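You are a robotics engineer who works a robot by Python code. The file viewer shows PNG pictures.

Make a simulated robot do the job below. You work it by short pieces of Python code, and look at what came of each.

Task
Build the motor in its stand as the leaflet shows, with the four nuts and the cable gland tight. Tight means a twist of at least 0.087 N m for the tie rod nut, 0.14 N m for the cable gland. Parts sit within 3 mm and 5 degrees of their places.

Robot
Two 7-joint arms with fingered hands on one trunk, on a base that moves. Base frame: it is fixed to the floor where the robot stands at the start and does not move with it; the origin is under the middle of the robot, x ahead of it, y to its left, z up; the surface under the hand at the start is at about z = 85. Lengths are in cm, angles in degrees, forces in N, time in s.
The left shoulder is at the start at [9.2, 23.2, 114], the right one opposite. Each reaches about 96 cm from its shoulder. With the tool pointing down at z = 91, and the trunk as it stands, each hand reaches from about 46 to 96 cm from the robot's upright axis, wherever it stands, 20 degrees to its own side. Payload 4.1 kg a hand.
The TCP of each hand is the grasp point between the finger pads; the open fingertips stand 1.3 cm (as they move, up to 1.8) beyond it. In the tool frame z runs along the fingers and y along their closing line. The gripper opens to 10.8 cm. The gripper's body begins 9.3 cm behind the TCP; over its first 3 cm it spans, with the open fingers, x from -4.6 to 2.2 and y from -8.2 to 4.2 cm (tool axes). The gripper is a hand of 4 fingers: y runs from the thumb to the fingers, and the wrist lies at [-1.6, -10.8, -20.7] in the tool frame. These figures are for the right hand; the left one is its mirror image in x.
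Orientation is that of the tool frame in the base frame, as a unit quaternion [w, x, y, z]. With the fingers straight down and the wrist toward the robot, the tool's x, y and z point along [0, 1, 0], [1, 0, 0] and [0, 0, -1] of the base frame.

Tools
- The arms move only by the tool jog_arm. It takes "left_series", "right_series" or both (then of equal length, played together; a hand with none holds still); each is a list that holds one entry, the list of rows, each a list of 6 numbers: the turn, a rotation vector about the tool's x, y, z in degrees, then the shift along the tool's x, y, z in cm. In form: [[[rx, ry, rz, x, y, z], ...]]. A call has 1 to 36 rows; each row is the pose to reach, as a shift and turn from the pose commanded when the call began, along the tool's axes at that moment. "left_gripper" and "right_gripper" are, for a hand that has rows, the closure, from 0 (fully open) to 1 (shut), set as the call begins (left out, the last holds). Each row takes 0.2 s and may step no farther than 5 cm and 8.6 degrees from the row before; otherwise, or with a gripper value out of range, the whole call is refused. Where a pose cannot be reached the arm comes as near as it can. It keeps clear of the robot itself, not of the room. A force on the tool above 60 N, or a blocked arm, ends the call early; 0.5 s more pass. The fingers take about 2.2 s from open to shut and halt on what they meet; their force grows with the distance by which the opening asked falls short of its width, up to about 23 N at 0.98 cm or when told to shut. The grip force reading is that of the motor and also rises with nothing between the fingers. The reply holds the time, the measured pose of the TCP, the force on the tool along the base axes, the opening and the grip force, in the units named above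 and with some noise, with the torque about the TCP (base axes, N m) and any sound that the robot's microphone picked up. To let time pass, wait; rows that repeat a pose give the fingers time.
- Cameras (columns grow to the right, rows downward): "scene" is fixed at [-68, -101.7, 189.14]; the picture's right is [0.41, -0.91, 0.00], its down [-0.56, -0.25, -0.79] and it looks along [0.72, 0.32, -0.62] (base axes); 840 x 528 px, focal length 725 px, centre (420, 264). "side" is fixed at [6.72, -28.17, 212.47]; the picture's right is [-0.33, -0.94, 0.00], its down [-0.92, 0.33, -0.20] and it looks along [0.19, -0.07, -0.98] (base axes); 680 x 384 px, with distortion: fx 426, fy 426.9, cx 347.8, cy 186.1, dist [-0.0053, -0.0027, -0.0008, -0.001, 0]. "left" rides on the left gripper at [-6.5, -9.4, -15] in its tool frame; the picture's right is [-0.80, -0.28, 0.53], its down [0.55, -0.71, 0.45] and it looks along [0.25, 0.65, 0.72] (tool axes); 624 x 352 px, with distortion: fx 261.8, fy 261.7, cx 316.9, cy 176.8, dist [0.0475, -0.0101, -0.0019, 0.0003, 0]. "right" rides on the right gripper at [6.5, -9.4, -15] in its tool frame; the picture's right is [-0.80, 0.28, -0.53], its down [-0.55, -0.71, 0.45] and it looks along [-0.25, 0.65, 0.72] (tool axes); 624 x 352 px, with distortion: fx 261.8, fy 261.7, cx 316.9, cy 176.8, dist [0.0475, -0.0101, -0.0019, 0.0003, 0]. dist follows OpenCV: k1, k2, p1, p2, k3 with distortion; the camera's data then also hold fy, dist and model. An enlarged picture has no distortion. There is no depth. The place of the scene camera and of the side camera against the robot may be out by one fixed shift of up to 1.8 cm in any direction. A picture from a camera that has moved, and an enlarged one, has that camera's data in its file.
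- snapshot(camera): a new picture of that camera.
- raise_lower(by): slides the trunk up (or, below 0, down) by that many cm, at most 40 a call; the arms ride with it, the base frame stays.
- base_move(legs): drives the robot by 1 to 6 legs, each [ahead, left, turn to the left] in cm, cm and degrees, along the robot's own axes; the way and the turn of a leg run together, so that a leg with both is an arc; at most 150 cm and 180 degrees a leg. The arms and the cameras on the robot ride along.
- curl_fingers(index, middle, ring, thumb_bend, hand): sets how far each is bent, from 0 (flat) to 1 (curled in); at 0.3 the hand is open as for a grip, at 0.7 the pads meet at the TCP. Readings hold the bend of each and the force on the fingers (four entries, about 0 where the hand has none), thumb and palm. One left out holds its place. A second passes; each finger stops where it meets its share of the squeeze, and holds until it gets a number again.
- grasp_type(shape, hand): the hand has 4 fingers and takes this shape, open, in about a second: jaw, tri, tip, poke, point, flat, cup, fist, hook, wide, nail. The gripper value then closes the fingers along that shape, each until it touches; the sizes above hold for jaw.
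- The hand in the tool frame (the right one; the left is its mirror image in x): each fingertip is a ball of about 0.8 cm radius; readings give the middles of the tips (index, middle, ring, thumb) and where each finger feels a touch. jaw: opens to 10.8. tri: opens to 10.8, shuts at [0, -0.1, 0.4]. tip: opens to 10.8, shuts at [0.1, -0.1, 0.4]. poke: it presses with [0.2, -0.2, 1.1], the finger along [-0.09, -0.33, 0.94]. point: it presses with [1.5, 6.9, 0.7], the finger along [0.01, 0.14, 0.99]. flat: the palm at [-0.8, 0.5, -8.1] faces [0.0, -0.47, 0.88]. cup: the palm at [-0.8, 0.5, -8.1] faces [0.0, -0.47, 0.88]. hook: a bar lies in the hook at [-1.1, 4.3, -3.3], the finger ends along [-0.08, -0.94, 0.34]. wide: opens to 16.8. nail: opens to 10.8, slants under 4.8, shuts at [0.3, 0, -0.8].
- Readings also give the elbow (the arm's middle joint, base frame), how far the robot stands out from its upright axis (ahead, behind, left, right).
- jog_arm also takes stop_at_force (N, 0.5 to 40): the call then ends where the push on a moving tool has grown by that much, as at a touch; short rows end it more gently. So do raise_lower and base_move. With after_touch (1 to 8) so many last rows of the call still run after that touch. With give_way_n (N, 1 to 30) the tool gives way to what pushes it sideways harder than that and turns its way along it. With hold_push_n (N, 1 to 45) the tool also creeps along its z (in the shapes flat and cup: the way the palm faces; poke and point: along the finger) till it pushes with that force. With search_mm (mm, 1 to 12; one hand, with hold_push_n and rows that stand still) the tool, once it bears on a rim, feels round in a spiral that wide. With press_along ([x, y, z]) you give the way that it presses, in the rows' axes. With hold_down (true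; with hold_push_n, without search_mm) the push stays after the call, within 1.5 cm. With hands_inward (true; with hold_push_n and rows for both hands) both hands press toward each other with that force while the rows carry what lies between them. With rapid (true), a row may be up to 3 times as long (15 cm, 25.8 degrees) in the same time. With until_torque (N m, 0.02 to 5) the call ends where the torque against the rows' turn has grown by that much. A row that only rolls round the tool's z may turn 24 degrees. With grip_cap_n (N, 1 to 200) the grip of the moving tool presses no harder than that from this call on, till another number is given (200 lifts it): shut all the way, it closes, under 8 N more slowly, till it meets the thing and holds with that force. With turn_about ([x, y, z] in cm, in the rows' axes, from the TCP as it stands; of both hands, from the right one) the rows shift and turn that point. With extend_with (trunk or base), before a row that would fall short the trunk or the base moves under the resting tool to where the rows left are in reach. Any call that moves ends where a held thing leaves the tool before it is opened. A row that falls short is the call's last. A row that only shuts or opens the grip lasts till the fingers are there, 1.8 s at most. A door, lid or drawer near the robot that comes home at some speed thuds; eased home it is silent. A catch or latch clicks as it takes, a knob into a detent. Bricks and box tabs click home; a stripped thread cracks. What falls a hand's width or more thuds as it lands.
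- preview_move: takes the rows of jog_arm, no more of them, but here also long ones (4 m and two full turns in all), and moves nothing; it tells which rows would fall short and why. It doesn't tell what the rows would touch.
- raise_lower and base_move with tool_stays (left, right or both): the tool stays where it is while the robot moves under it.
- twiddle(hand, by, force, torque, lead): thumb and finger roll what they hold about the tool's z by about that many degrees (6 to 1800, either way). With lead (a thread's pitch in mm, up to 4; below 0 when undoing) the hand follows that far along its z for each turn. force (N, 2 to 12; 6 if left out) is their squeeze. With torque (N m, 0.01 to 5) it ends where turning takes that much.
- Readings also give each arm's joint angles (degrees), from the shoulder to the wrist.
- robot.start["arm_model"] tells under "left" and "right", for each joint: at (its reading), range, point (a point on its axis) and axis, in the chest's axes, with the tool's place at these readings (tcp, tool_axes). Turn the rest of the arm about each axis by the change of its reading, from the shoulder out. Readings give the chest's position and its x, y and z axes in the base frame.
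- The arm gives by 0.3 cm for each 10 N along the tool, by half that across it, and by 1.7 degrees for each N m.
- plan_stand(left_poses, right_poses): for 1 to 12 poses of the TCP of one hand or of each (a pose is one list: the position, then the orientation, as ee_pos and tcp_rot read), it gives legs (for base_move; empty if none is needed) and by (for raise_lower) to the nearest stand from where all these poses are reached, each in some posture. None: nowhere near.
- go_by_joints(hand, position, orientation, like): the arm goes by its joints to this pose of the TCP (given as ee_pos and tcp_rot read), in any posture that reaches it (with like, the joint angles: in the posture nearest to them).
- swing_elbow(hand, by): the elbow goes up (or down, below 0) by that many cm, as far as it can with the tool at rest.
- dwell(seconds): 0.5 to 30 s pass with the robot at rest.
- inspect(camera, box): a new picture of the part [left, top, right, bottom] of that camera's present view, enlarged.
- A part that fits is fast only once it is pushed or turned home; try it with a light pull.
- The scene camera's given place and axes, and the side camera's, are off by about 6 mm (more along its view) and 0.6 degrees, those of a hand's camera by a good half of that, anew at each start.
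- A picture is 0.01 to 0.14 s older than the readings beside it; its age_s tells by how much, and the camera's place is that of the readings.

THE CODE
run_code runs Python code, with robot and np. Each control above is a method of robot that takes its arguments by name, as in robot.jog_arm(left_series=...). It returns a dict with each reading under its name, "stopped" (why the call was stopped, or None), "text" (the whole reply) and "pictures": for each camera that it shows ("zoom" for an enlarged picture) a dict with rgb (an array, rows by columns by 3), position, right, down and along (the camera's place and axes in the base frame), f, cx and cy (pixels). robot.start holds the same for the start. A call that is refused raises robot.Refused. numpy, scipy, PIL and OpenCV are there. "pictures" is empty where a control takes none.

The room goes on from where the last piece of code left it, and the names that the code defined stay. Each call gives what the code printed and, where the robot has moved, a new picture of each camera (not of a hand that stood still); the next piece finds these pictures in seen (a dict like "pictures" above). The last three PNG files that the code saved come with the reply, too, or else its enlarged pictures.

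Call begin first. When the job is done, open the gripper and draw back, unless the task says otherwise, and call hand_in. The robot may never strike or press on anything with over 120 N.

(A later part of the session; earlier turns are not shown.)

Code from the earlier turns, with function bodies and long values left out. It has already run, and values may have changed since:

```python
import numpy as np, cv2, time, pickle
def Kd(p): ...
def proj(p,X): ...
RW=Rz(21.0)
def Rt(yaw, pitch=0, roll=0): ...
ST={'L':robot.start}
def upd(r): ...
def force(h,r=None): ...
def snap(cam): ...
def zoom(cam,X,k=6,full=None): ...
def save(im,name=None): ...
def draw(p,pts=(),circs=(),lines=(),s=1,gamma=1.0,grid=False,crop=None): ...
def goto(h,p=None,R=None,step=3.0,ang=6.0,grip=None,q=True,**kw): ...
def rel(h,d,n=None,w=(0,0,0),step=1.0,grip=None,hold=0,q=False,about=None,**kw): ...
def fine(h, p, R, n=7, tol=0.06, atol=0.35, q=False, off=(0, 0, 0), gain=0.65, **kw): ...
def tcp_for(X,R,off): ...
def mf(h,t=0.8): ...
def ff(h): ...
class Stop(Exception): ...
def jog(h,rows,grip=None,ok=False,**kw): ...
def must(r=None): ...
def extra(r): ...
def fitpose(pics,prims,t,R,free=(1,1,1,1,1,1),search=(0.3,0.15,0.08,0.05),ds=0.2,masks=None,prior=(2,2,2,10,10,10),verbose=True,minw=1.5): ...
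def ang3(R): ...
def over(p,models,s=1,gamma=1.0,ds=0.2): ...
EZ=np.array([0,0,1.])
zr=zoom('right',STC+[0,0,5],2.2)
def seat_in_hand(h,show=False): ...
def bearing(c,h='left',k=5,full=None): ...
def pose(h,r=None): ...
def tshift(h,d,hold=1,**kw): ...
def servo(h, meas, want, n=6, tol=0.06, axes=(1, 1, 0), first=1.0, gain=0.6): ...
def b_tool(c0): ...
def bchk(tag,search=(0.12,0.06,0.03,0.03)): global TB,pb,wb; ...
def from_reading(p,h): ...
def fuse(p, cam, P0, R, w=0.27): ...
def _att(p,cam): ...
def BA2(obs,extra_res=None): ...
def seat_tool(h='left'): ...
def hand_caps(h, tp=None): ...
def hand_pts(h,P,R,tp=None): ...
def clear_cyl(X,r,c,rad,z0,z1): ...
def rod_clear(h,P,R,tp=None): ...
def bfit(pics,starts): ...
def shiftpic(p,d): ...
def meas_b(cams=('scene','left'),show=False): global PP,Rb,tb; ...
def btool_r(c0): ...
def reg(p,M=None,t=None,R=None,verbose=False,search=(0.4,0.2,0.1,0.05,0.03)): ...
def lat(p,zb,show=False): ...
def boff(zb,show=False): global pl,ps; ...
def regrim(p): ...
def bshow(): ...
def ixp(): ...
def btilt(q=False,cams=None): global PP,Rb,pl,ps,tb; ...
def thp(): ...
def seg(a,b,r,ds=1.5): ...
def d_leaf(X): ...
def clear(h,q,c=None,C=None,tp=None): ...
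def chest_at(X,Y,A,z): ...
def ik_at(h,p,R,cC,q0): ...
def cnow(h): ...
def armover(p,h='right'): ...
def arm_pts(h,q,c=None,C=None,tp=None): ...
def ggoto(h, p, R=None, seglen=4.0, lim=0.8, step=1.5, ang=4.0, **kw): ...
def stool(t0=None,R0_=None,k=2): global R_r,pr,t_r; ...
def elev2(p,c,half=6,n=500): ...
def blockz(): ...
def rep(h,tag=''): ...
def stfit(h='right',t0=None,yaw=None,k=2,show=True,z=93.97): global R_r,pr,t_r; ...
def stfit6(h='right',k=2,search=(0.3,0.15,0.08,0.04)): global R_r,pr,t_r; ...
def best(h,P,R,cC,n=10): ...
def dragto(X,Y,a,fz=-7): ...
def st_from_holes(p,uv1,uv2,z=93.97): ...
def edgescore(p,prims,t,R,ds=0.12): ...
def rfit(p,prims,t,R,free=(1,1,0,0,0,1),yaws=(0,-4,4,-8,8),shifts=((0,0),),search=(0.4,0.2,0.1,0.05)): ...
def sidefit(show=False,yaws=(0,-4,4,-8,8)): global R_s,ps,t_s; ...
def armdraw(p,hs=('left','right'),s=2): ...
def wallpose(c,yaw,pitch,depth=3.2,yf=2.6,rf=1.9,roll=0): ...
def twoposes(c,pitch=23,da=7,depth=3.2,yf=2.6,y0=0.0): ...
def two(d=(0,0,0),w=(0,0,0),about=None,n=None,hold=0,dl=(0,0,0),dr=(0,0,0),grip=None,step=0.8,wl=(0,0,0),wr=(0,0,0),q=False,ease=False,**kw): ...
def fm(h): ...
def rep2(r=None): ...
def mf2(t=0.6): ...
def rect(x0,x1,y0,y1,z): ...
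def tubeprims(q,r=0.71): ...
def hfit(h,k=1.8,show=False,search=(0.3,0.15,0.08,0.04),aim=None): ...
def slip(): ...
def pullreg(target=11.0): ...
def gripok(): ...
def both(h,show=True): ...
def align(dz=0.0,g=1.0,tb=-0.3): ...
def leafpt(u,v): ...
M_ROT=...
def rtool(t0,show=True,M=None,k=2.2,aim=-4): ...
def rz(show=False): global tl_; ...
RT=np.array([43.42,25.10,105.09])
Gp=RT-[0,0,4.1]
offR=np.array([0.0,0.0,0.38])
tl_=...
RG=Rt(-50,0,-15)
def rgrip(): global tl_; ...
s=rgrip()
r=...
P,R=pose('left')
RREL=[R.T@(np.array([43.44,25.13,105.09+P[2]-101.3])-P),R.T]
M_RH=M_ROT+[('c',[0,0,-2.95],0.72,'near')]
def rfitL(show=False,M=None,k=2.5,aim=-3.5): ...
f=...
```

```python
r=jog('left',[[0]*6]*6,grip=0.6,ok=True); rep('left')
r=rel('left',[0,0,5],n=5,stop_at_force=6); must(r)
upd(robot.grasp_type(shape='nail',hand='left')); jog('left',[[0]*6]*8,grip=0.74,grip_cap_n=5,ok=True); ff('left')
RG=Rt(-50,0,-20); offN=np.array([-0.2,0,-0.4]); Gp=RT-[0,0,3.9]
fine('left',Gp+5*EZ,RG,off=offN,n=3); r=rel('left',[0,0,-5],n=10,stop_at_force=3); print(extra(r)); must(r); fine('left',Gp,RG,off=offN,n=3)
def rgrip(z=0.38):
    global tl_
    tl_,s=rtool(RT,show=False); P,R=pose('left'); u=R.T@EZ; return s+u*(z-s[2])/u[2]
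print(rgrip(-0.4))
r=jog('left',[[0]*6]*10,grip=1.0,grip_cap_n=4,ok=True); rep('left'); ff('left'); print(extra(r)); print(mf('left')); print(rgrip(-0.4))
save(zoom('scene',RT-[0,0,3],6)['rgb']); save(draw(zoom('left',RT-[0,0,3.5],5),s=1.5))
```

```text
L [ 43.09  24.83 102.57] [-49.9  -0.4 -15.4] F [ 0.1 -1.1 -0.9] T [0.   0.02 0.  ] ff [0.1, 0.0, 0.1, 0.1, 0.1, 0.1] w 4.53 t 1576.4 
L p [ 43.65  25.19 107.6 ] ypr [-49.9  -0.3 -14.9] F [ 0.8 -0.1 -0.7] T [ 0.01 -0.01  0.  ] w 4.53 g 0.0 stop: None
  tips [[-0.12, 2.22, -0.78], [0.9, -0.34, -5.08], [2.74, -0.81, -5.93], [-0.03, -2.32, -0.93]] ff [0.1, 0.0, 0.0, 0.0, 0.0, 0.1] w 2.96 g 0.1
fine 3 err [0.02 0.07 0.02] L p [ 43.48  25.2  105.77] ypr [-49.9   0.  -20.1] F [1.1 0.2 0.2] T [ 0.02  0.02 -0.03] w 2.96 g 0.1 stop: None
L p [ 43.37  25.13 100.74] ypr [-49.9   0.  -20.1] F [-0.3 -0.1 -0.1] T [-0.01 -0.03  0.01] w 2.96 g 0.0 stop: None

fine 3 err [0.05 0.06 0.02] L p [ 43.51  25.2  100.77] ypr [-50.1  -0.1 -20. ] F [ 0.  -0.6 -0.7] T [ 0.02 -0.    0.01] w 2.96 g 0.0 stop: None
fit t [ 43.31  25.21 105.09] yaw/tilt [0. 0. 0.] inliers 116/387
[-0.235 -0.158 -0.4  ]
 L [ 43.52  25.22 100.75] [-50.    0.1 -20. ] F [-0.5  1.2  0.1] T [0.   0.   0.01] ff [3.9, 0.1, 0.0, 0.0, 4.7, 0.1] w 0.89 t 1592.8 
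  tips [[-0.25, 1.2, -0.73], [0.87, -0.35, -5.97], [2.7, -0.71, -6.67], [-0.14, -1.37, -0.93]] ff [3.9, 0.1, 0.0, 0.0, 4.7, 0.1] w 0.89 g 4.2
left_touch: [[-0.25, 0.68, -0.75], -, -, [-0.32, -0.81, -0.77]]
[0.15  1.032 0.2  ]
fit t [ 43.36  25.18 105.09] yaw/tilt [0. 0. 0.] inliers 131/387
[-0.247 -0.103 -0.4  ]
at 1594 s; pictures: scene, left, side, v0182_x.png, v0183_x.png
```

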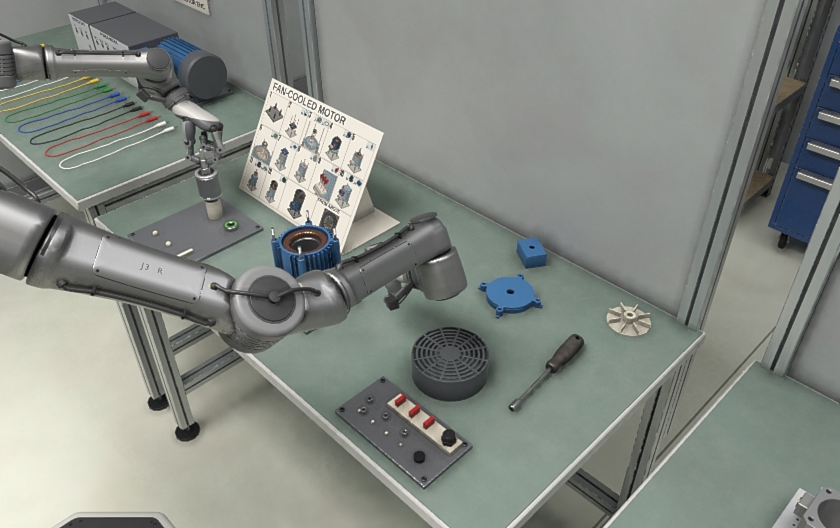

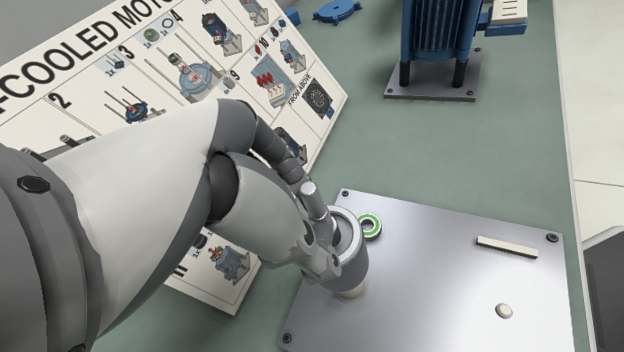

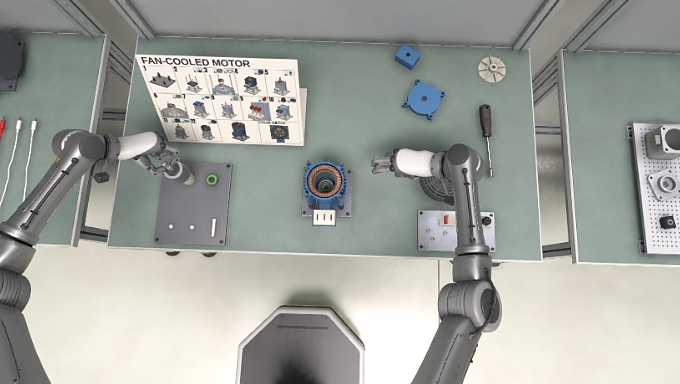

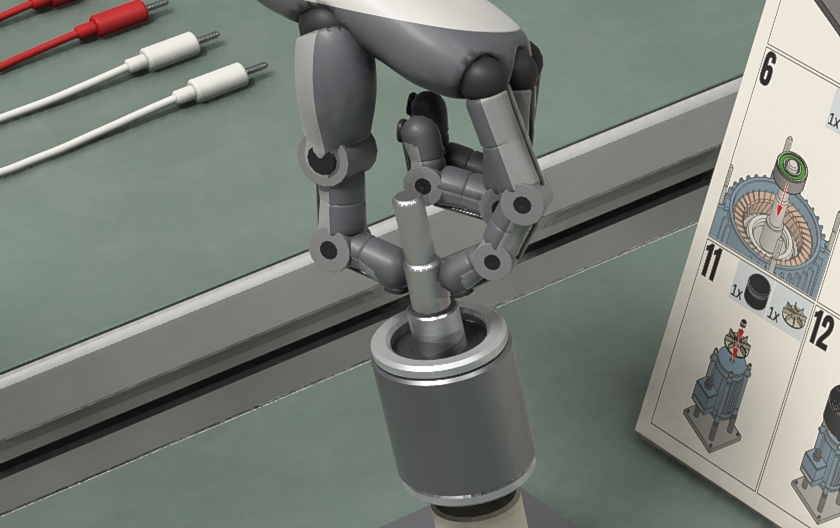

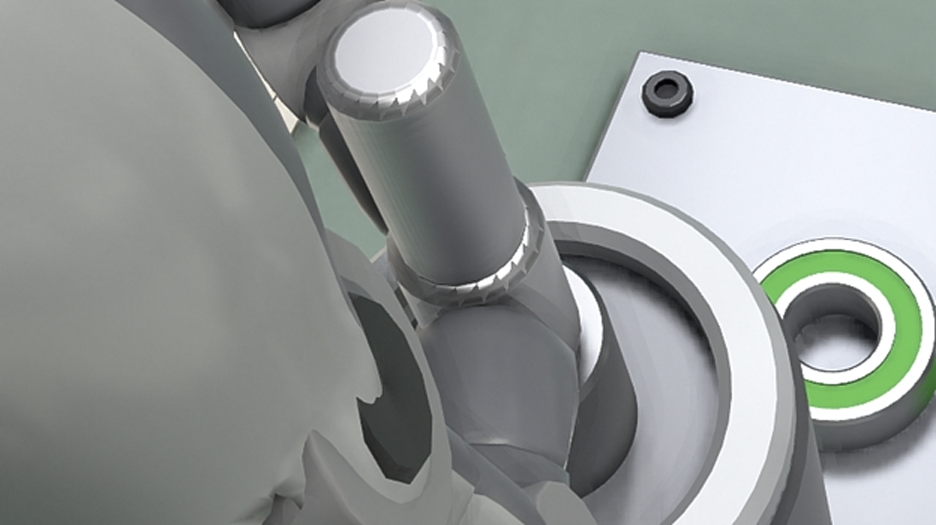

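```python
def ftool(h='left'):
    r=ST['L']; P,R=pose(h); f=RW@np.array(r[h+'_mean force']) if h+'_mean force' in r else force(h); return R.T@f
for cap in (8,12,16,20,200):
    r=jog('left',[[0]*6]*6,grip=1.0,grip_cap_n=cap,ok=True); f=ftool(); print(cap,'Ftool',np.round(f,1),r['left_finger forces'],r['left_fingertips'][0],r['left_fingertips'][3],'g',r['left_grip_force'],extra(r))
    if abs(f[0])>3.5: break
```

```text
8 Ftool [ 1.2 -0.3 -0.3] [7.1, 0.1, 0.1, 0.0, 7.3, 0.0] [-0.18, 1.12, -0.69] [-0.07, -1.29, -0.85] g 7.7 left_touch: [[-0.3, 0.58, -0.72], -, -, [-0.34, -0.83, -0.77]]
12 Ftool [ 1.  -0.4 -0.5] [10.3, 0.0, 0.0, 0.1, 10.6, 0.1] [-0.18, 1.12, -0.69] [-0.07, -1.29, -0.85] g 11.8 left_touch: [[-0.25, 0.75, -0.6], -, -, [-0.2, -0.71, -0.74]]
16 Ftool [ 1.7 -0.1 -0.4] [14.1, 0.0, 0.1, 0.0, 14.8, 0.0] [-0.3, 1.09, -0.63] [-0.07, -1.29, -0.85] g 16.0 left_touch: [[-0.28, 0.77, -0.77], -, -, [-0.23, -0.72, -0.69]]
20 Ftool [ 2.  -0.2 -0.7] [18.0, 0.0, 0.0, 0.0, 17.8, 0.0] [-0.51, 1.2, -0.69] [-0.07, -1.29, -0.85] g 19.7 left_touch: [[-0.51, 0.71, -0.65], -, -, [-0.3, -0.74, -0.63]]
200 Ftool [ 2.2  0.  -0.9] [19.7, 0.0, 0.0, 0.0, 20.3, 0.0] [-0.31, 1.09, -0.67] [-0.07, -1.29, -0.85] g 23.0 left_touch: [[-0.3, 0.74, -0.74], -, -, [-0.2, -0.71, -0.61]]
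at 1601 s; pictures: scene, side
```

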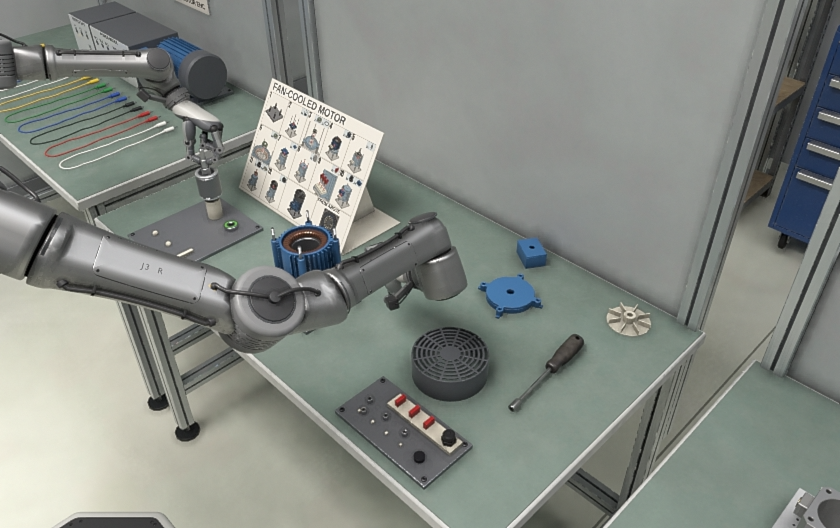

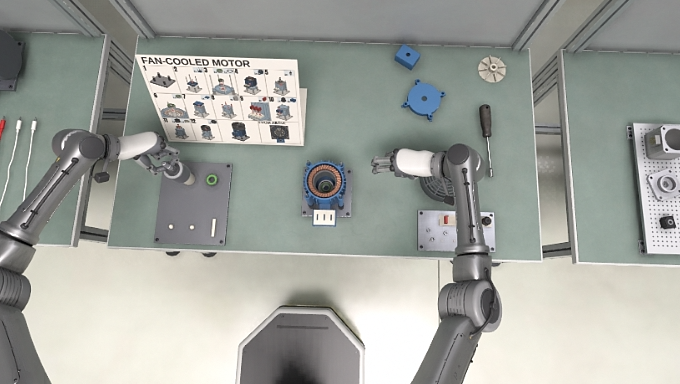

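```python
P,R=pose('left'); RREL=[R.T@(np.array([43.38,25.18,105.09])-P),R.T]
def rfitL(show=False,M=None,k=2.5,aim=-3.5):
    P,R=pose('left'); p=zoom('left',P+R@RREL[0]+aim*EZ,k); Ph,Rh=p['hand']
    t,Rr=fitpose([p],M or M_RH,Ph+Rh@RREL[0],Rh@RREL[1],free=(1,1,1,1,1,0),search=(0.25,0.12,0.06,0.03),ds=0.08,verbose=False)
    RREL[0]=Rh.T@(t-Ph); RREL[1]=Rh.T@Rr; u=RREL[1][:,2]; g=RREL[0]+u*(-0.7-RREL[0][2])/u[2]
    print('  top',np.round(t,2),'tilt',np.round(ang3(Rr)[1:],1),'at tips',np.round(g[:2],2),'top above tips',round((RREL[0]-g)@u,2),'F',np.round(force('left'),1),ST['L']['left_finger forces'][::4],'t',ST['L']['clock'])
    if show: save(over(p,[(M or M_RH,t,Rr)],s=1.5))
    return t,Rr,p
def okgrip(h='left',fmin=13):
    f=ST['L'][h+'_finger forces']
    if f[0]<fmin or f[4]<fmin or ST['L']['stopped']: rep(h); ff(h); raise Stop('grip')
rfitL()
for i in range(6):
    r=rel('left',[0,0,0.25],n=2,hold=1,q=True,ok=True); rfitL(); okgrip()
for i in range(4): f=mf('left',3); rfitL(i==3); okgrip()
print(f); ff('left'); print(extra(ST['L']))
```

```text
top [ 43.07  25.26 105.51] tilt [-1.3 -0. ] at tips [-0.44 -0.38] top above tips 3.97 F [ 1.5  2.2 -0.1] [19.7, 20.3] t 1600.5
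  top [ 43.15  25.14 105.34] tilt [-1.  -0.3] at tips [-0.46 -0.26] top above tips 3.76 F [ 1.7 -0.1 -3.5] [19.4, 19.5] t 1601.2
  top [ 43.26  25.05 105.2 ] tilt [-1.  -0.4] at tips [-0.47 -0.12] top above tips 3.52 F [ 3.   2.1 -6.9] [18.9, 19.3] t 1602.1
  top [ 43.11  24.87 105.06] tilt [-1.1 -1.2] at tips [-0.54 -0.03] top above tips 3.26 F [  0.9   0.  -11.1] [17.6, 18.0] t 1602.8
  top [ 43.03  25.68 106.25] tilt [-0.3  0.9] at tips [-0.5  -0.65] top above tips 4.06 F [ 3.2  4.2 -9.8] [17.1, 17.2] t 1603.5
  top [ 42.94  26.22 107.07] tilt [-1.5  3.5] at tips [-0.48 -0.92] top above tips 4.3 F [ 5.4  4.  -5.7] [17.6, 16.9] t 1604.2
  top [ 42.93  26.23 107.1 ] tilt [-1.4  3.6] at tips [-0.48 -0.94] top above tips 4.32 F [ 4.9  4.2 -9.1] [16.4, 16.2] t 1604.9
  top [ 42.92  26.23 107.11] tilt [-1.4  3.6] at tips [-0.49 -0.94] top above tips 4.33 F [ 5.2  4.3 -9.9] [16.3, 16.4] t 1607.9
  top [ 42.94  26.22 107.09] tilt [-1.3  3.6] at tips [-0.48 -0.93] top above tips 4.32 F [ 4.6  4.4 -8.8] [16.2, 16.4] t 1610.9
  top [ 42.92  26.24 107.11] tilt [-1.4  3.6] at tips [-0.48 -0.95] top above tips 4.33 F [ 5.8  4.7 -9. ] [16.3, 16.4] t 1613.9
  top [ 42.97  26.21 107.11] tilt [-1.1  3.5] at tips [-0.48 -0.92] top above tips 4.32 F [ 5.   3.7 -8.7] [16.6, 16.0] t 1616.9
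[ 5.049  4.37  -9.09 ]
  tips [[-0.27, 1.11, -0.71], [0.86, -0.27, -6.3], [2.7, -0.45, -7.07], [-0.16, -1.16, -0.9]] ff [16.6, 0.0, 0.0, 0.0, 16.0, 0.0] w 0.35 g 23.1
left_touch: [[-0.64, 0.89, 0.13], -, -, [-0.6, -0.73, 0.02]]
at 1617 s; pictures: scene, left, side, v0184_x.png
```

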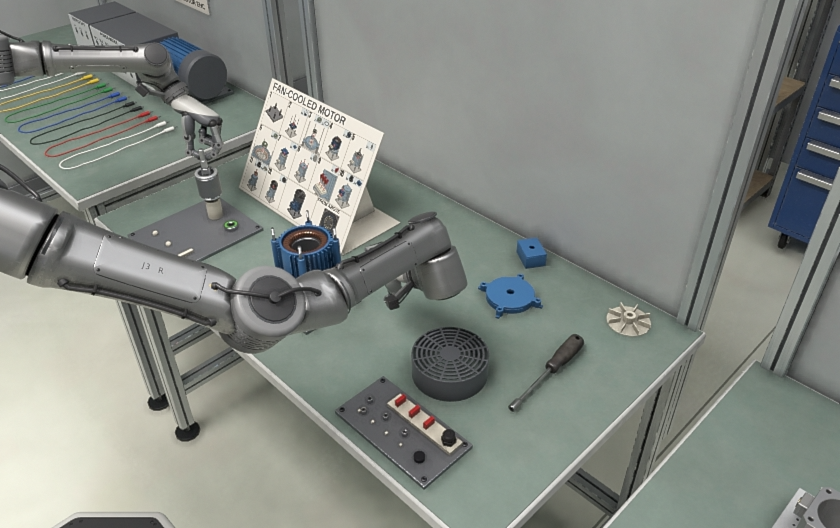

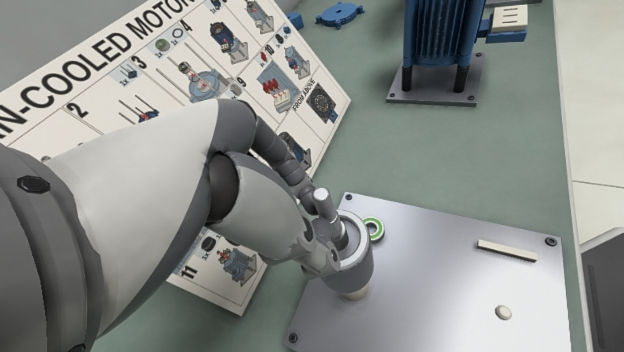

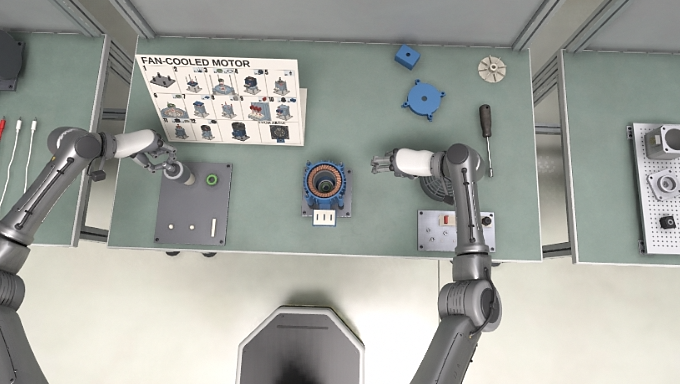

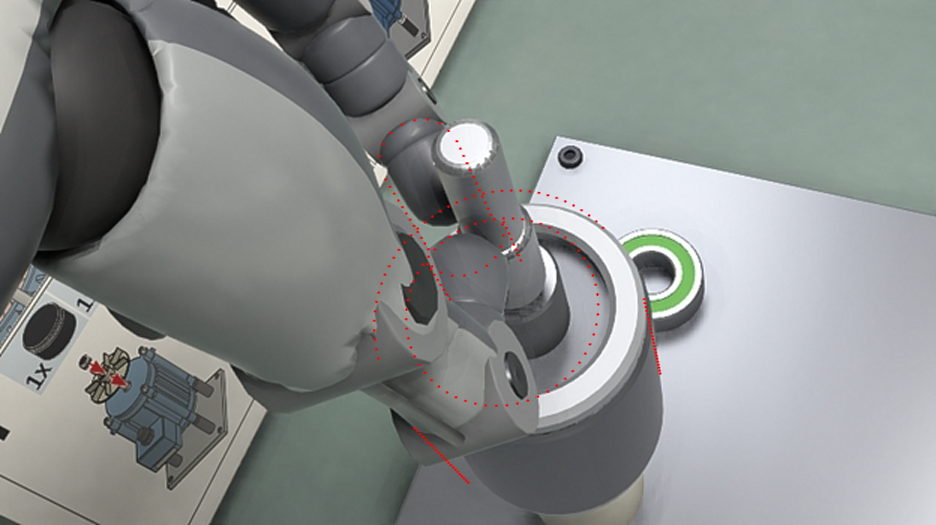

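```python
for i in range(9):
    r=rel('left',[0.02,0.015,-0.12],n=1,hold=2,q=True,ok=True); f=RW@np.array(r['left_mean force']); print(round(pose('left')[0][2],2),np.round(f,1),r['left_finger forces'][::4],extra(r))
    if f[2]>20 or r['left_finger forces'][0]<8: break
```

```text
101.94 [ 4.7  4.9 -7.2] [16.8, 16.8] left_touch: [[-0.63, 0.78, 0.08], -, -, [-0.58, -0.71, -0.03]]
101.93 [ 4.8  5.4 -5.4] [17.0, 17.5] left_touch: [[-0.63, 0.86, 0.05], -, -, [-0.6, -0.72, 0.02]]
101.92 [ 3.9  6.  -1.3] [17.6, 19.1] left_touch: [[-0.65, 0.86, 0.08], -, -, [-0.59, -0.76, -0.06]]
101.78 [3.5 6.  0.3] [18.3, 19.9] left_touch: [[-0.7, 0.83, 0.08], -, -, [-0.58, -0.68, 0.03]]
101.91 [2.2 5.5 2.8] [18.4, 20.6] left_touch: [[-0.73, 0.71, 0.08], -, -, [-0.57, -0.73, -0.04]]
101.87 [2.1 4.4 4.9] [19.2, 21.0] left_touch: [[-0.66, 0.8, 0.11], -, -, [-0.55, -0.71, 0.01]]
101.76 [2.1 4.3 3.9] [19.3, 20.5] left_touch: [[-0.68, 0.66, 0.14], -, -, [-0.64, -0.73, 0.0]]
101.71 [1.7 4.2 6. ] [19.7, 21.4] left_touch: [[-0.55, 0.73, 0.04], -, -, [-0.62, -0.64, 0.03]]
101.73 [1.1 3.4 6.8] [19.6, 20.9] left_touch: [[-0.69, 0.68, 0.05], -, -, [-0.61, -0.67, 0.03]]
at 1624 s; pictures: scene, side
```

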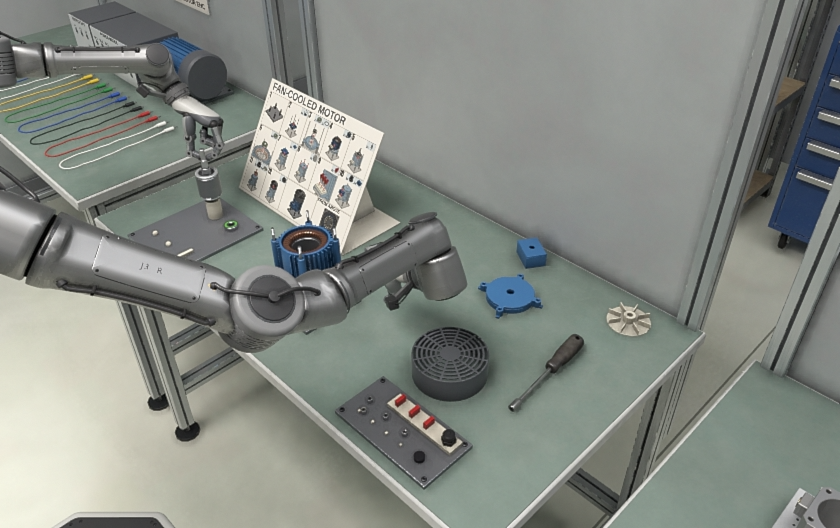

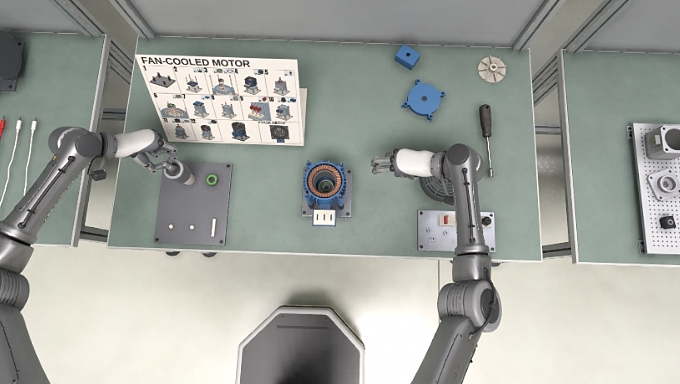

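```python
r=jog('left',[[0]*6]*8,grip=0.6,ok=True); rep('left')
r=rel('left',[0,0,7],n=6,stop_at_force=6); must(r)
RG=Rt(-50,0,0); goto('left',R=RG)
upd(robot.grasp_type(shape='tri',hand='left')); jog('left',[[0]*6]*3,grip=0.33,grip_cap_n=5,ok=True); ff('left')
offB=np.array([0.05,0.07,0.38]); Gp=RT.copy(); Gp[2]=97.0
fine('left',Gp+9*EZ,RG,off=offB,n=3); r=rel('left',[0,0,-6],n=8,stop_at_force=3); must(r)
s=rgrip(); print(s); tshift('left',[s[0]-offB[0],s[1]-offB[1],0])
r=rel('left',[0,0,-3],n=10,stop_at_force=3); print(extra(r))
tl_,s=rtool(RT,aim=-6); print(s); ff('left')
```

```text
L [ 43.91  25.31 101.73] [-49.9   0.3 -19.9] F [-0.4 -0.1  0.9] T [-0.03  0.02  0.02] ff [0.1, 0.0, 0.0, 0.0, 0.1, 0.0] w 4.22 t 1626.9 
L p [ 43.89  25.24 108.25] ypr [-49.9   0.3 -19.9] F [ 0.1  0.6 -0.2] T [-0.02  0.02 -0.04] w 4.22 g 0.2 stop: None
  tips [[-0.85, 4.4, 0.44], [0.96, 4.41, 0.39], [2.62, -0.78, -5.99], [0.51, -4.42, 0.27]] ff [0.0, 0.1, 0.0, 0.0, 0.0, 0.1] w 7.24 g 0.0
fine 3 err [-0.05 -0.    0.03] L p [ 43.28  25.12 106.41] ypr [-50.   -0.1  -0.1] F [ 0.2  0.2 -0.3] T [ 0.02 -0.02  0.02] w 7.24 g 0.1 stop: None
L p [ 43.51  25.07 100.43] ypr [-50.   -0.1  -0.1] F [0.3 0.3 0.1] T [-0.02 -0.03 -0.01] w 7.24 g 0.1 stop: None
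fit t [ 43.53  25.05 105.09] yaw/tilt [0. 0. 0.] inliers 128/387
[0.069 0.05  0.38 ]
L p [43.16 25.   97.45] ypr [-50.   -0.1  -0.1] F [-0.1  0.2 -0.2] T [0.01 0.03 0.  ] w 7.24 g 0.0 stop: None

fit t [ 43.38  25.12 105.09] yaw/tilt [0. 0. 0.] inliers 144/386
[ 0.204  0.053 -7.636]
  tips [[-0.85, 4.4, 0.44], [0.96, 4.41, 0.39], [2.62, -0.78, -5.99], [0.51, -4.42, 0.27]] ff [0.0, 0.1, 0.0, 0.0, 0.1, 0.1] w 7.24 g 0.0
at 1642 s; pictures: scene, left, side, v0185_x.png
```

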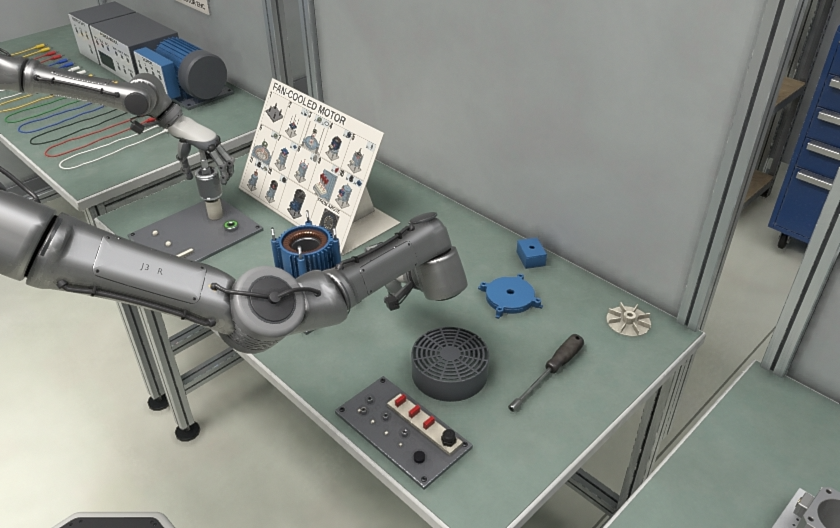

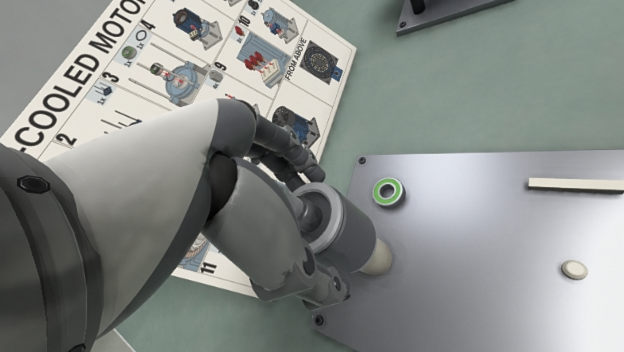

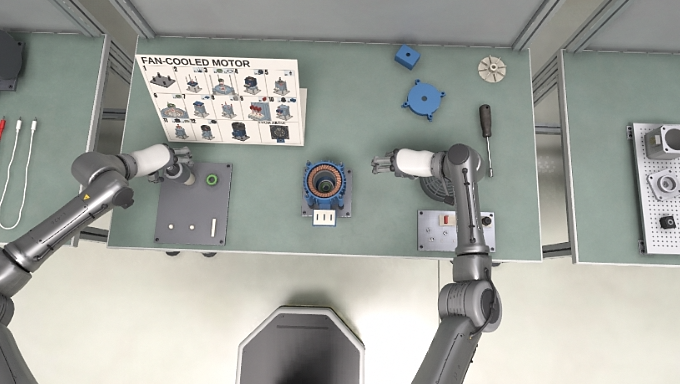

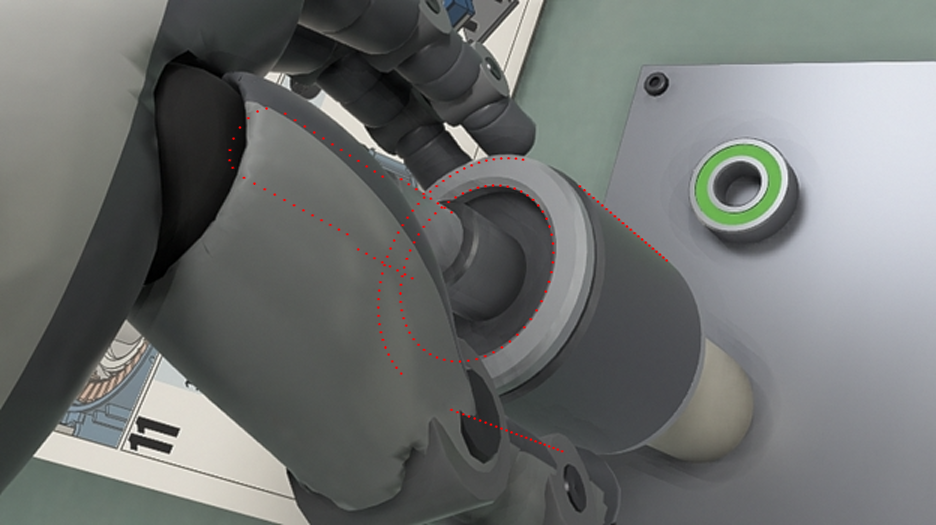

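```python
def gline(h='left',tag=''):
    r=ST['L']; print(tag,'Ftool',np.round(ftool(h),1),r[h+'_finger forces'],[r[h+'_fingertips'][i] for i in (0,1,3)],'g',r[h+'_grip_force'],r['stopped'] or '')
for cap,n in ((5,10),(10,6),(16,6),(200,8)):
    r=jog('left',[[0]*6]*n,grip=1.0,grip_cap_n=cap,ok=True); gline(tag=cap)
    if abs(ftool()[0])>4: break
print(extra(r))
mf('left',2); gline()
```

```text
5 Ftool [-0.1  0.7  0.1] [2.4, 2.7, 0.1, 0.0, 4.4, 0.1] [[-1.01, 3.2, 0.42], [0.94, 3.39, 0.44], [0.28, -3.28, 0.33]] g 4.9 
10 Ftool [-0.1  1.2 -0.3] [4.8, 4.8, 0.0, 0.0, 8.3, 0.0] [[-0.86, 3.2, 0.4], [1.03, 3.3, 0.34], [0.28, -3.28, 0.33]] g 9.7 
16 Ftool [0.1 0.9 0.2] [7.4, 7.6, 0.0, 0.0, 14.7, 0.0] [[-0.98, 3.11, 0.39], [1.03, 3.3, 0.34], [0.29, -3.12, 0.33]] g 16.3 
200 Ftool [0.6 0.6 0. ] [10.8, 11.9, 0.0, 0.1, 21.4, 0.0] [[-0.98, 3.11, 0.39], [0.9, 3.29, 0.38], [0.29, -3.12, 0.33]] g 23.0 
left_touch: [[-0.88, 2.65, 0.46], [0.87, 2.7, 0.37], -, [0.36, -2.65, 0.36]]
 Ftool [ 0.2  0.9 -0. ] [12.0, 11.8, 0.0, 0.0, 21.7, 0.0] [[-0.98, 3.11, 0.39], [0.9, 3.29, 0.38], [0.29, -3.12, 0.33]] g 22.6
at 1653 s; pictures: scene, left, side
```

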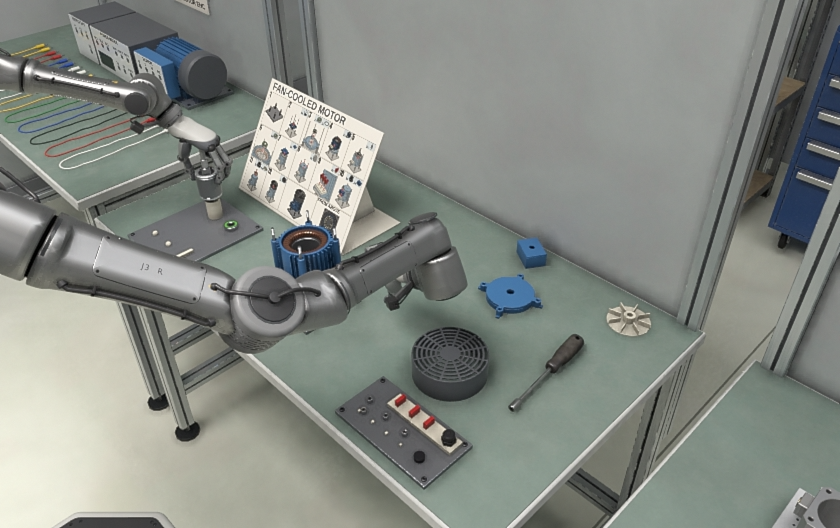

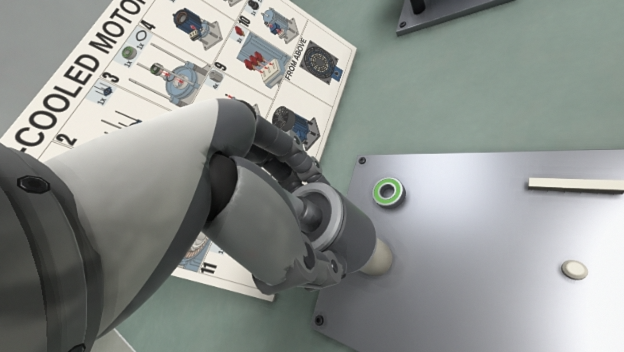

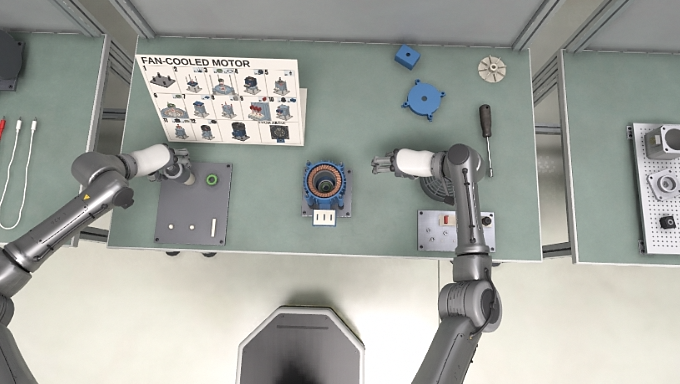

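```python
upd(robot.curl_fingers(hand='left',thumb_bend=0.75)); rep('left')
r=jog('left',[[0]*6]*6,grip=1.0,ok=True); gline()
M_RB=[('s',[0,0,-7.1],[0,0,-11.8],2.77),('c',[0,0,-6.3],2.62,'far'),('c',[0,0,-6.2],1.92),('c',[0,0,-11.9],2.77,'near')]
P,R=pose('left'); RREL=[R.T@(np.array([43.38,25.12,105.09])-P),R.T]
def rsc(show=False):
    global zr
    p=zoom('scene',UV0,6); t,Rr=fitpose([p],[('c',[0,0,-11.95],2.77,'near'),('c',[0,0,-12.55],2.6,'near')],np.array([43.46,25.02,zr]),np.eye(3),free=(1,1,1,0,0,0),search=(0.3,0.15,0.08,0.04),ds=0.05,prior=(.02,.02,2,1,1,1),verbose=False); zr=t[2]
    if show: save(over(p,[(M_RB,t,Rr)]))
    return zr
UV0=tuple(proj(snap('scene'),RT-[0,0,9])); zr=105.09; z00=rsc()-pose('left')[0][2]; print(zr)
for i in range(5):
    zp=pose('left')[0][2]; r=rel('left',[0,0,0.28],n=2,hold=2,q=True,ok=True); zr+=max(0,pose('left')[0][2]-zp)*(i>1); gline(tag='%.2f %.2f'%(pose('left')[0][2],rsc())); must()
for i in range(5): f=mf('left',4); gline(tag='%.2f %.3f'%(pose('left')[0][2],rsc(i==4)))
```

```text
L [43.41 24.89 97.43] [-49.9  -0.4  -0.1] F [ 2.4 -2.4  1.6] T [0.13 0.1  0.08] ff [6.9, 8.2, 0.1, 0.1, 10.8, 0.0] w 4.98 t 1653.8 
 Ftool [0.1 7.3 0. ] [9.7, 9.8, 0.0, 0.1, 11.1, 0.0] [[-1.04, 2.47, 0.37], [1.04, 2.69, 0.26], [0.4, -3.83, 0.52]] g 23.0 
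105.07507959129522
97.45 105.08 Ftool [0.1 9.2 4.6] [9.7, 10.1, 0.0, 0.1, 10.6, 0.0] [[-1.04, 2.47, 0.37], [0.98, 2.65, 0.35], [0.4, -3.83, 0.52]] g 23.6 
97.61 105.08 Ftool [-1.3  9.3  7.7] [10.5, 10.3, 0.1, 0.1, 11.2, 0.0] [[-0.93, 2.53, 0.38], [0.83, 2.8, 0.36], [0.39, -3.73, 0.51]] g 23.1 
97.89 105.08 Ftool [-2.   9.7 11.6] [10.0, 10.9, 0.1, 0.1, 10.3, 0.1] [[-0.93, 2.53, 0.38], [0.83, 2.8, 0.36], [0.39, -3.73, 0.51]] g 23.0 
98.19 105.08 Ftool [-1.4 10.2 11.3] [9.8, 11.0, 0.1, 0.0, 10.2, 0.1] [[-1.09, 2.59, 0.43], [0.83, 2.8, 0.36], [0.39, -3.73, 0.51]] g 22.3 
98.27 105.09 Ftool [-2.4  9.7 10.2] [10.0, 11.7, 0.0, 0.0, 10.9, 0.1] [[-1.09, 2.59, 0.43], [0.94, 2.73, 0.42], [0.39, -3.73, 0.51]] g 22.7 
98.98 105.106 Ftool [-3.   8.8  5. ] [9.6, 10.2, 0.1, 0.0, 9.9, 0.0] [[-0.86, 2.22, 0.45], [0.87, 2.67, 0.33], [0.39, -3.73, 0.51]] g 22.8 
99.00 105.107 Ftool [-3.4  8.  -1.3] [9.0, 9.9, 0.0, 0.1, 10.3, 0.0] [[-0.94, 2.04, 0.29], [0.87, 2.67, 0.33], [0.39, -3.73, 0.51]] g 22.9 
99.02 105.106 Ftool [-3.9  7.8 -2.1] [8.8, 10.2, 0.1, 0.0, 10.4, 0.1] [[-0.94, 2.04, 0.29], [0.87, 2.67, 0.33], [0.42, -3.66, 0.39]] g 23.2 
99.02 105.106 Ftool [-3.6  7.8 -2. ] [9.3, 10.0, 0.1, 0.0, 10.8, 0.0] [[-0.94, 2.04, 0.29], [0.79, 2.56, 0.31], [0.37, -3.65, 0.53]] g 23.7 
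99.02 105.106 Ftool [-3.5  8.  -2.2] [9.4, 9.9, 0.0, 0.0, 10.8, 0.0] [[-0.94, 2.04, 0.29], [0.79, 2.56, 0.31], [0.37, -3.65, 0.53]] g 23.0
at 1682 s; pictures: scene, left, side, v0186_x.png
```

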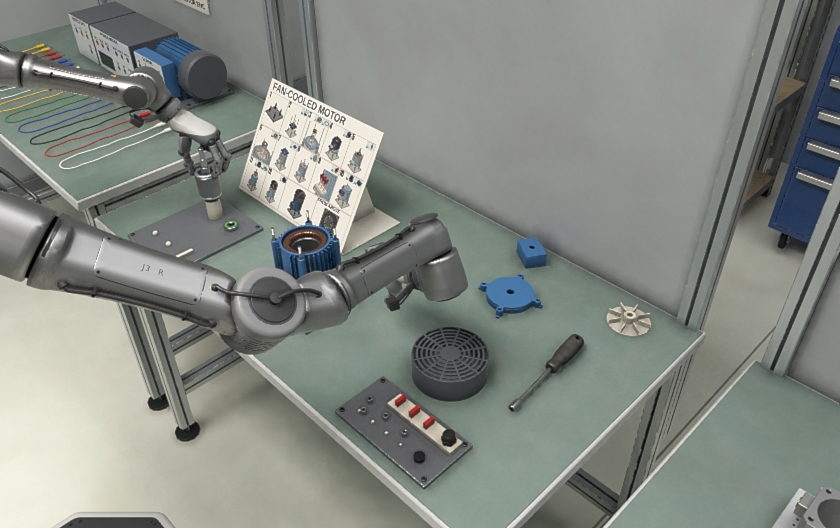

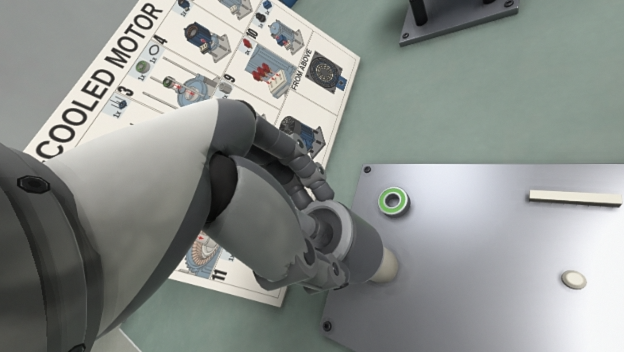

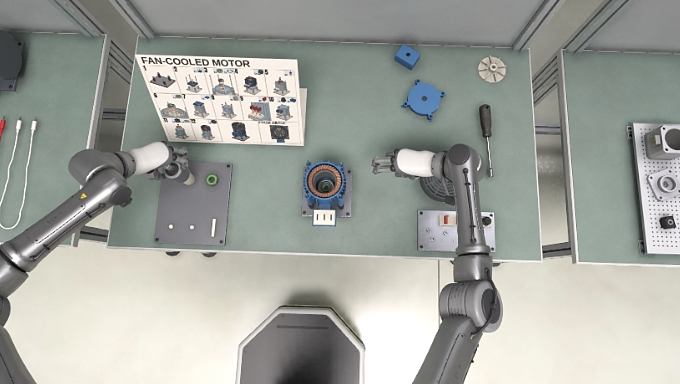

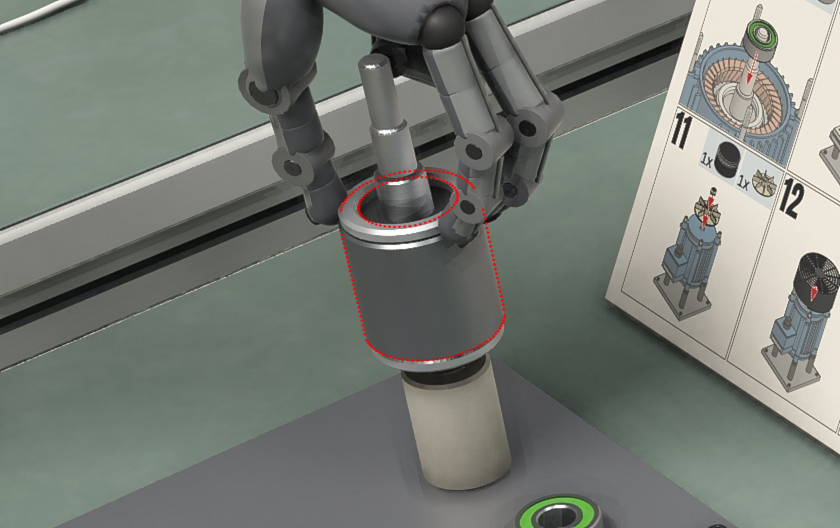

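```python
def regripB(z=96.9,cap=True):
    r=jog('left',[[0]*6]*6,grip=0.33,grip_cap_n=5,ok=True)
    Gp=np.array([43.38,25.12,z]); oB=np.array([0.17,0.05,0.38])
    P=tcp_for(Gp,RG,oB); p0=pose('left')[0]; goto('left',[P[0],P[1],p0[2]],RG)
    r=rel('left',[0,0,P[2]-pose('left')[0][2]],n=6,stop_at_force=3,q=True); must(r); fine('left',Gp,RG,off=oB,n=3)
    for cap,n in ((5,10),(12,5),(200,8)):
        r=jog('left',[[0]*6]*n,grip=1.0,grip_cap_n=cap,ok=True); gline(tag=cap)
regripB()
zr=105.09
for i in range(5):
    zp=pose('left')[0][2]; r=rel('left',[0,0,0.25],n=2,hold=2,q=True,ok=True); zr+=max(0,pose('left')[0][2]-zp)*(i>1); gline(tag='%.2f %.2f'%(pose('left')[0][2],rsc())); must()
for i in range(4): f=mf('left',2); gline(tag='%.2f %.3f'%(pose('left')[0][2],rsc(i==3)))
```

```text
L p [43.17 25.59 98.86] ypr [-50.1  -0.   -0.1] F [ 0.2 -0.   0.2] T [-0.02 -0.02  0.01] w 7.19 g 0.0 stop: None
    
fine 3 err [-0.03  0.06 -0.05] L p [43.19 25.11 97.23] ypr [-50.1  -0.   -0.2] F [ 0.1 -0.3 -0.5] T [0.01 0.04 0.  ] w 7.19 g 0.0 stop: None
5 Ftool [-0.1  0.6 -0.4] [2.2, 3.1, 0.0, 0.0, 4.3, 0.1] [[-1.04, 3.16, 0.31], [0.96, 3.27, 0.44], [0.35, -3.41, 0.29]] g 5.2 
12 Ftool [ 0.1  0.8 -0.9] [5.7, 7.0, 0.0, 0.0, 11.9, 0.0] [[-0.99, 3.11, 0.55], [0.91, 3.25, 0.45], [0.27, -3.29, 0.29]] g 12.2 
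200 Ftool [-0.1  0.9 -0.6] [10.7, 12.5, 0.0, 0.1, 22.5, 0.0] [[-1.03, 3.03, 0.41], [0.89, 3.23, 0.42], [0.33, -3.08, 0.34]] g 23.0 
97.22 105.02 Ftool [1.4 1.2 4.6] [11.2, 12.7, 0.1, 0.1, 22.5, 0.1] [[-1.03, 3.03, 0.41], [0.86, 3.2, 0.53], [0.33, -3.08, 0.34]] g 23.3 
97.26 104.99 Ftool [0.1 0.4 9.5] [10.7, 12.1, 0.1, 0.0, 22.3, 0.0] [[-1.03, 3.03, 0.41], [0.86, 3.2, 0.53], [0.33, -3.08, 0.34]] g 23.4 
97.51 105.19 Ftool [ 0.1  0.5 11.8] [10.7, 11.7, 0.0, 0.0, 21.3, 0.0] [[-1.03, 3.03, 0.41], [0.86, 3.2, 0.53], [0.33, -3.08, 0.34]] g 23.4 
97.77 105.44 Ftool [ 0.1  1.1 12.2] [10.7, 11.9, 0.0, 0.0, 21.2, 0.0] [[-1.03, 3.03, 0.41], [0.86, 3.2, 0.53], [0.33, -3.08, 0.34]] g 22.7 
98.37 106.09 Ftool [ 0.  1. 12.] [11.3, 11.8, 0.0, 0.1, 21.0, 0.1] [[-1.03, 3.03, 0.41], [0.86, 3.2, 0.53], [0.33, -3.08, 0.34]] g 22.8 
98.37 106.090 Ftool [ 0.3  1.1 11.9] [11.1, 11.7, 0.1, 0.0, 20.9, 0.0] [[-1.03, 3.03, 0.41], [0.86, 3.2, 0.53], [0.33, -3.08, 0.34]] g 23.2 
98.37 106.083 Ftool [ 0.3  1.  11.8] [10.9, 11.9, 0.1, 0.0, 21.1, 0.0] [[-1.03, 3.03, 0.41], [0.86, 3.2, 0.53], [0.33, -3.08, 0.34]] g 23.7 
98.36 106.083 Ftool [ 0.4  1.  12.1] [10.8, 11.9, 0.0, 0.0, 21.1, 0.0] [[-1.03, 3.03, 0.41], [0.86, 3.2, 0.53], [0.33, -3.08, 0.34]] g 22.7 
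98.37 106.087 Ftool [ 0.1  1.1 11.8] [10.5, 12.7, 0.0, 0.0, 21.0, 0.0] [[-1.03, 3.03, 0.41], [0.81, 3.21, 0.51], [0.28, -3.24, 0.3]] g 23.0
at 1711 s; pictures: scene, left, side, v0187_x.png
```

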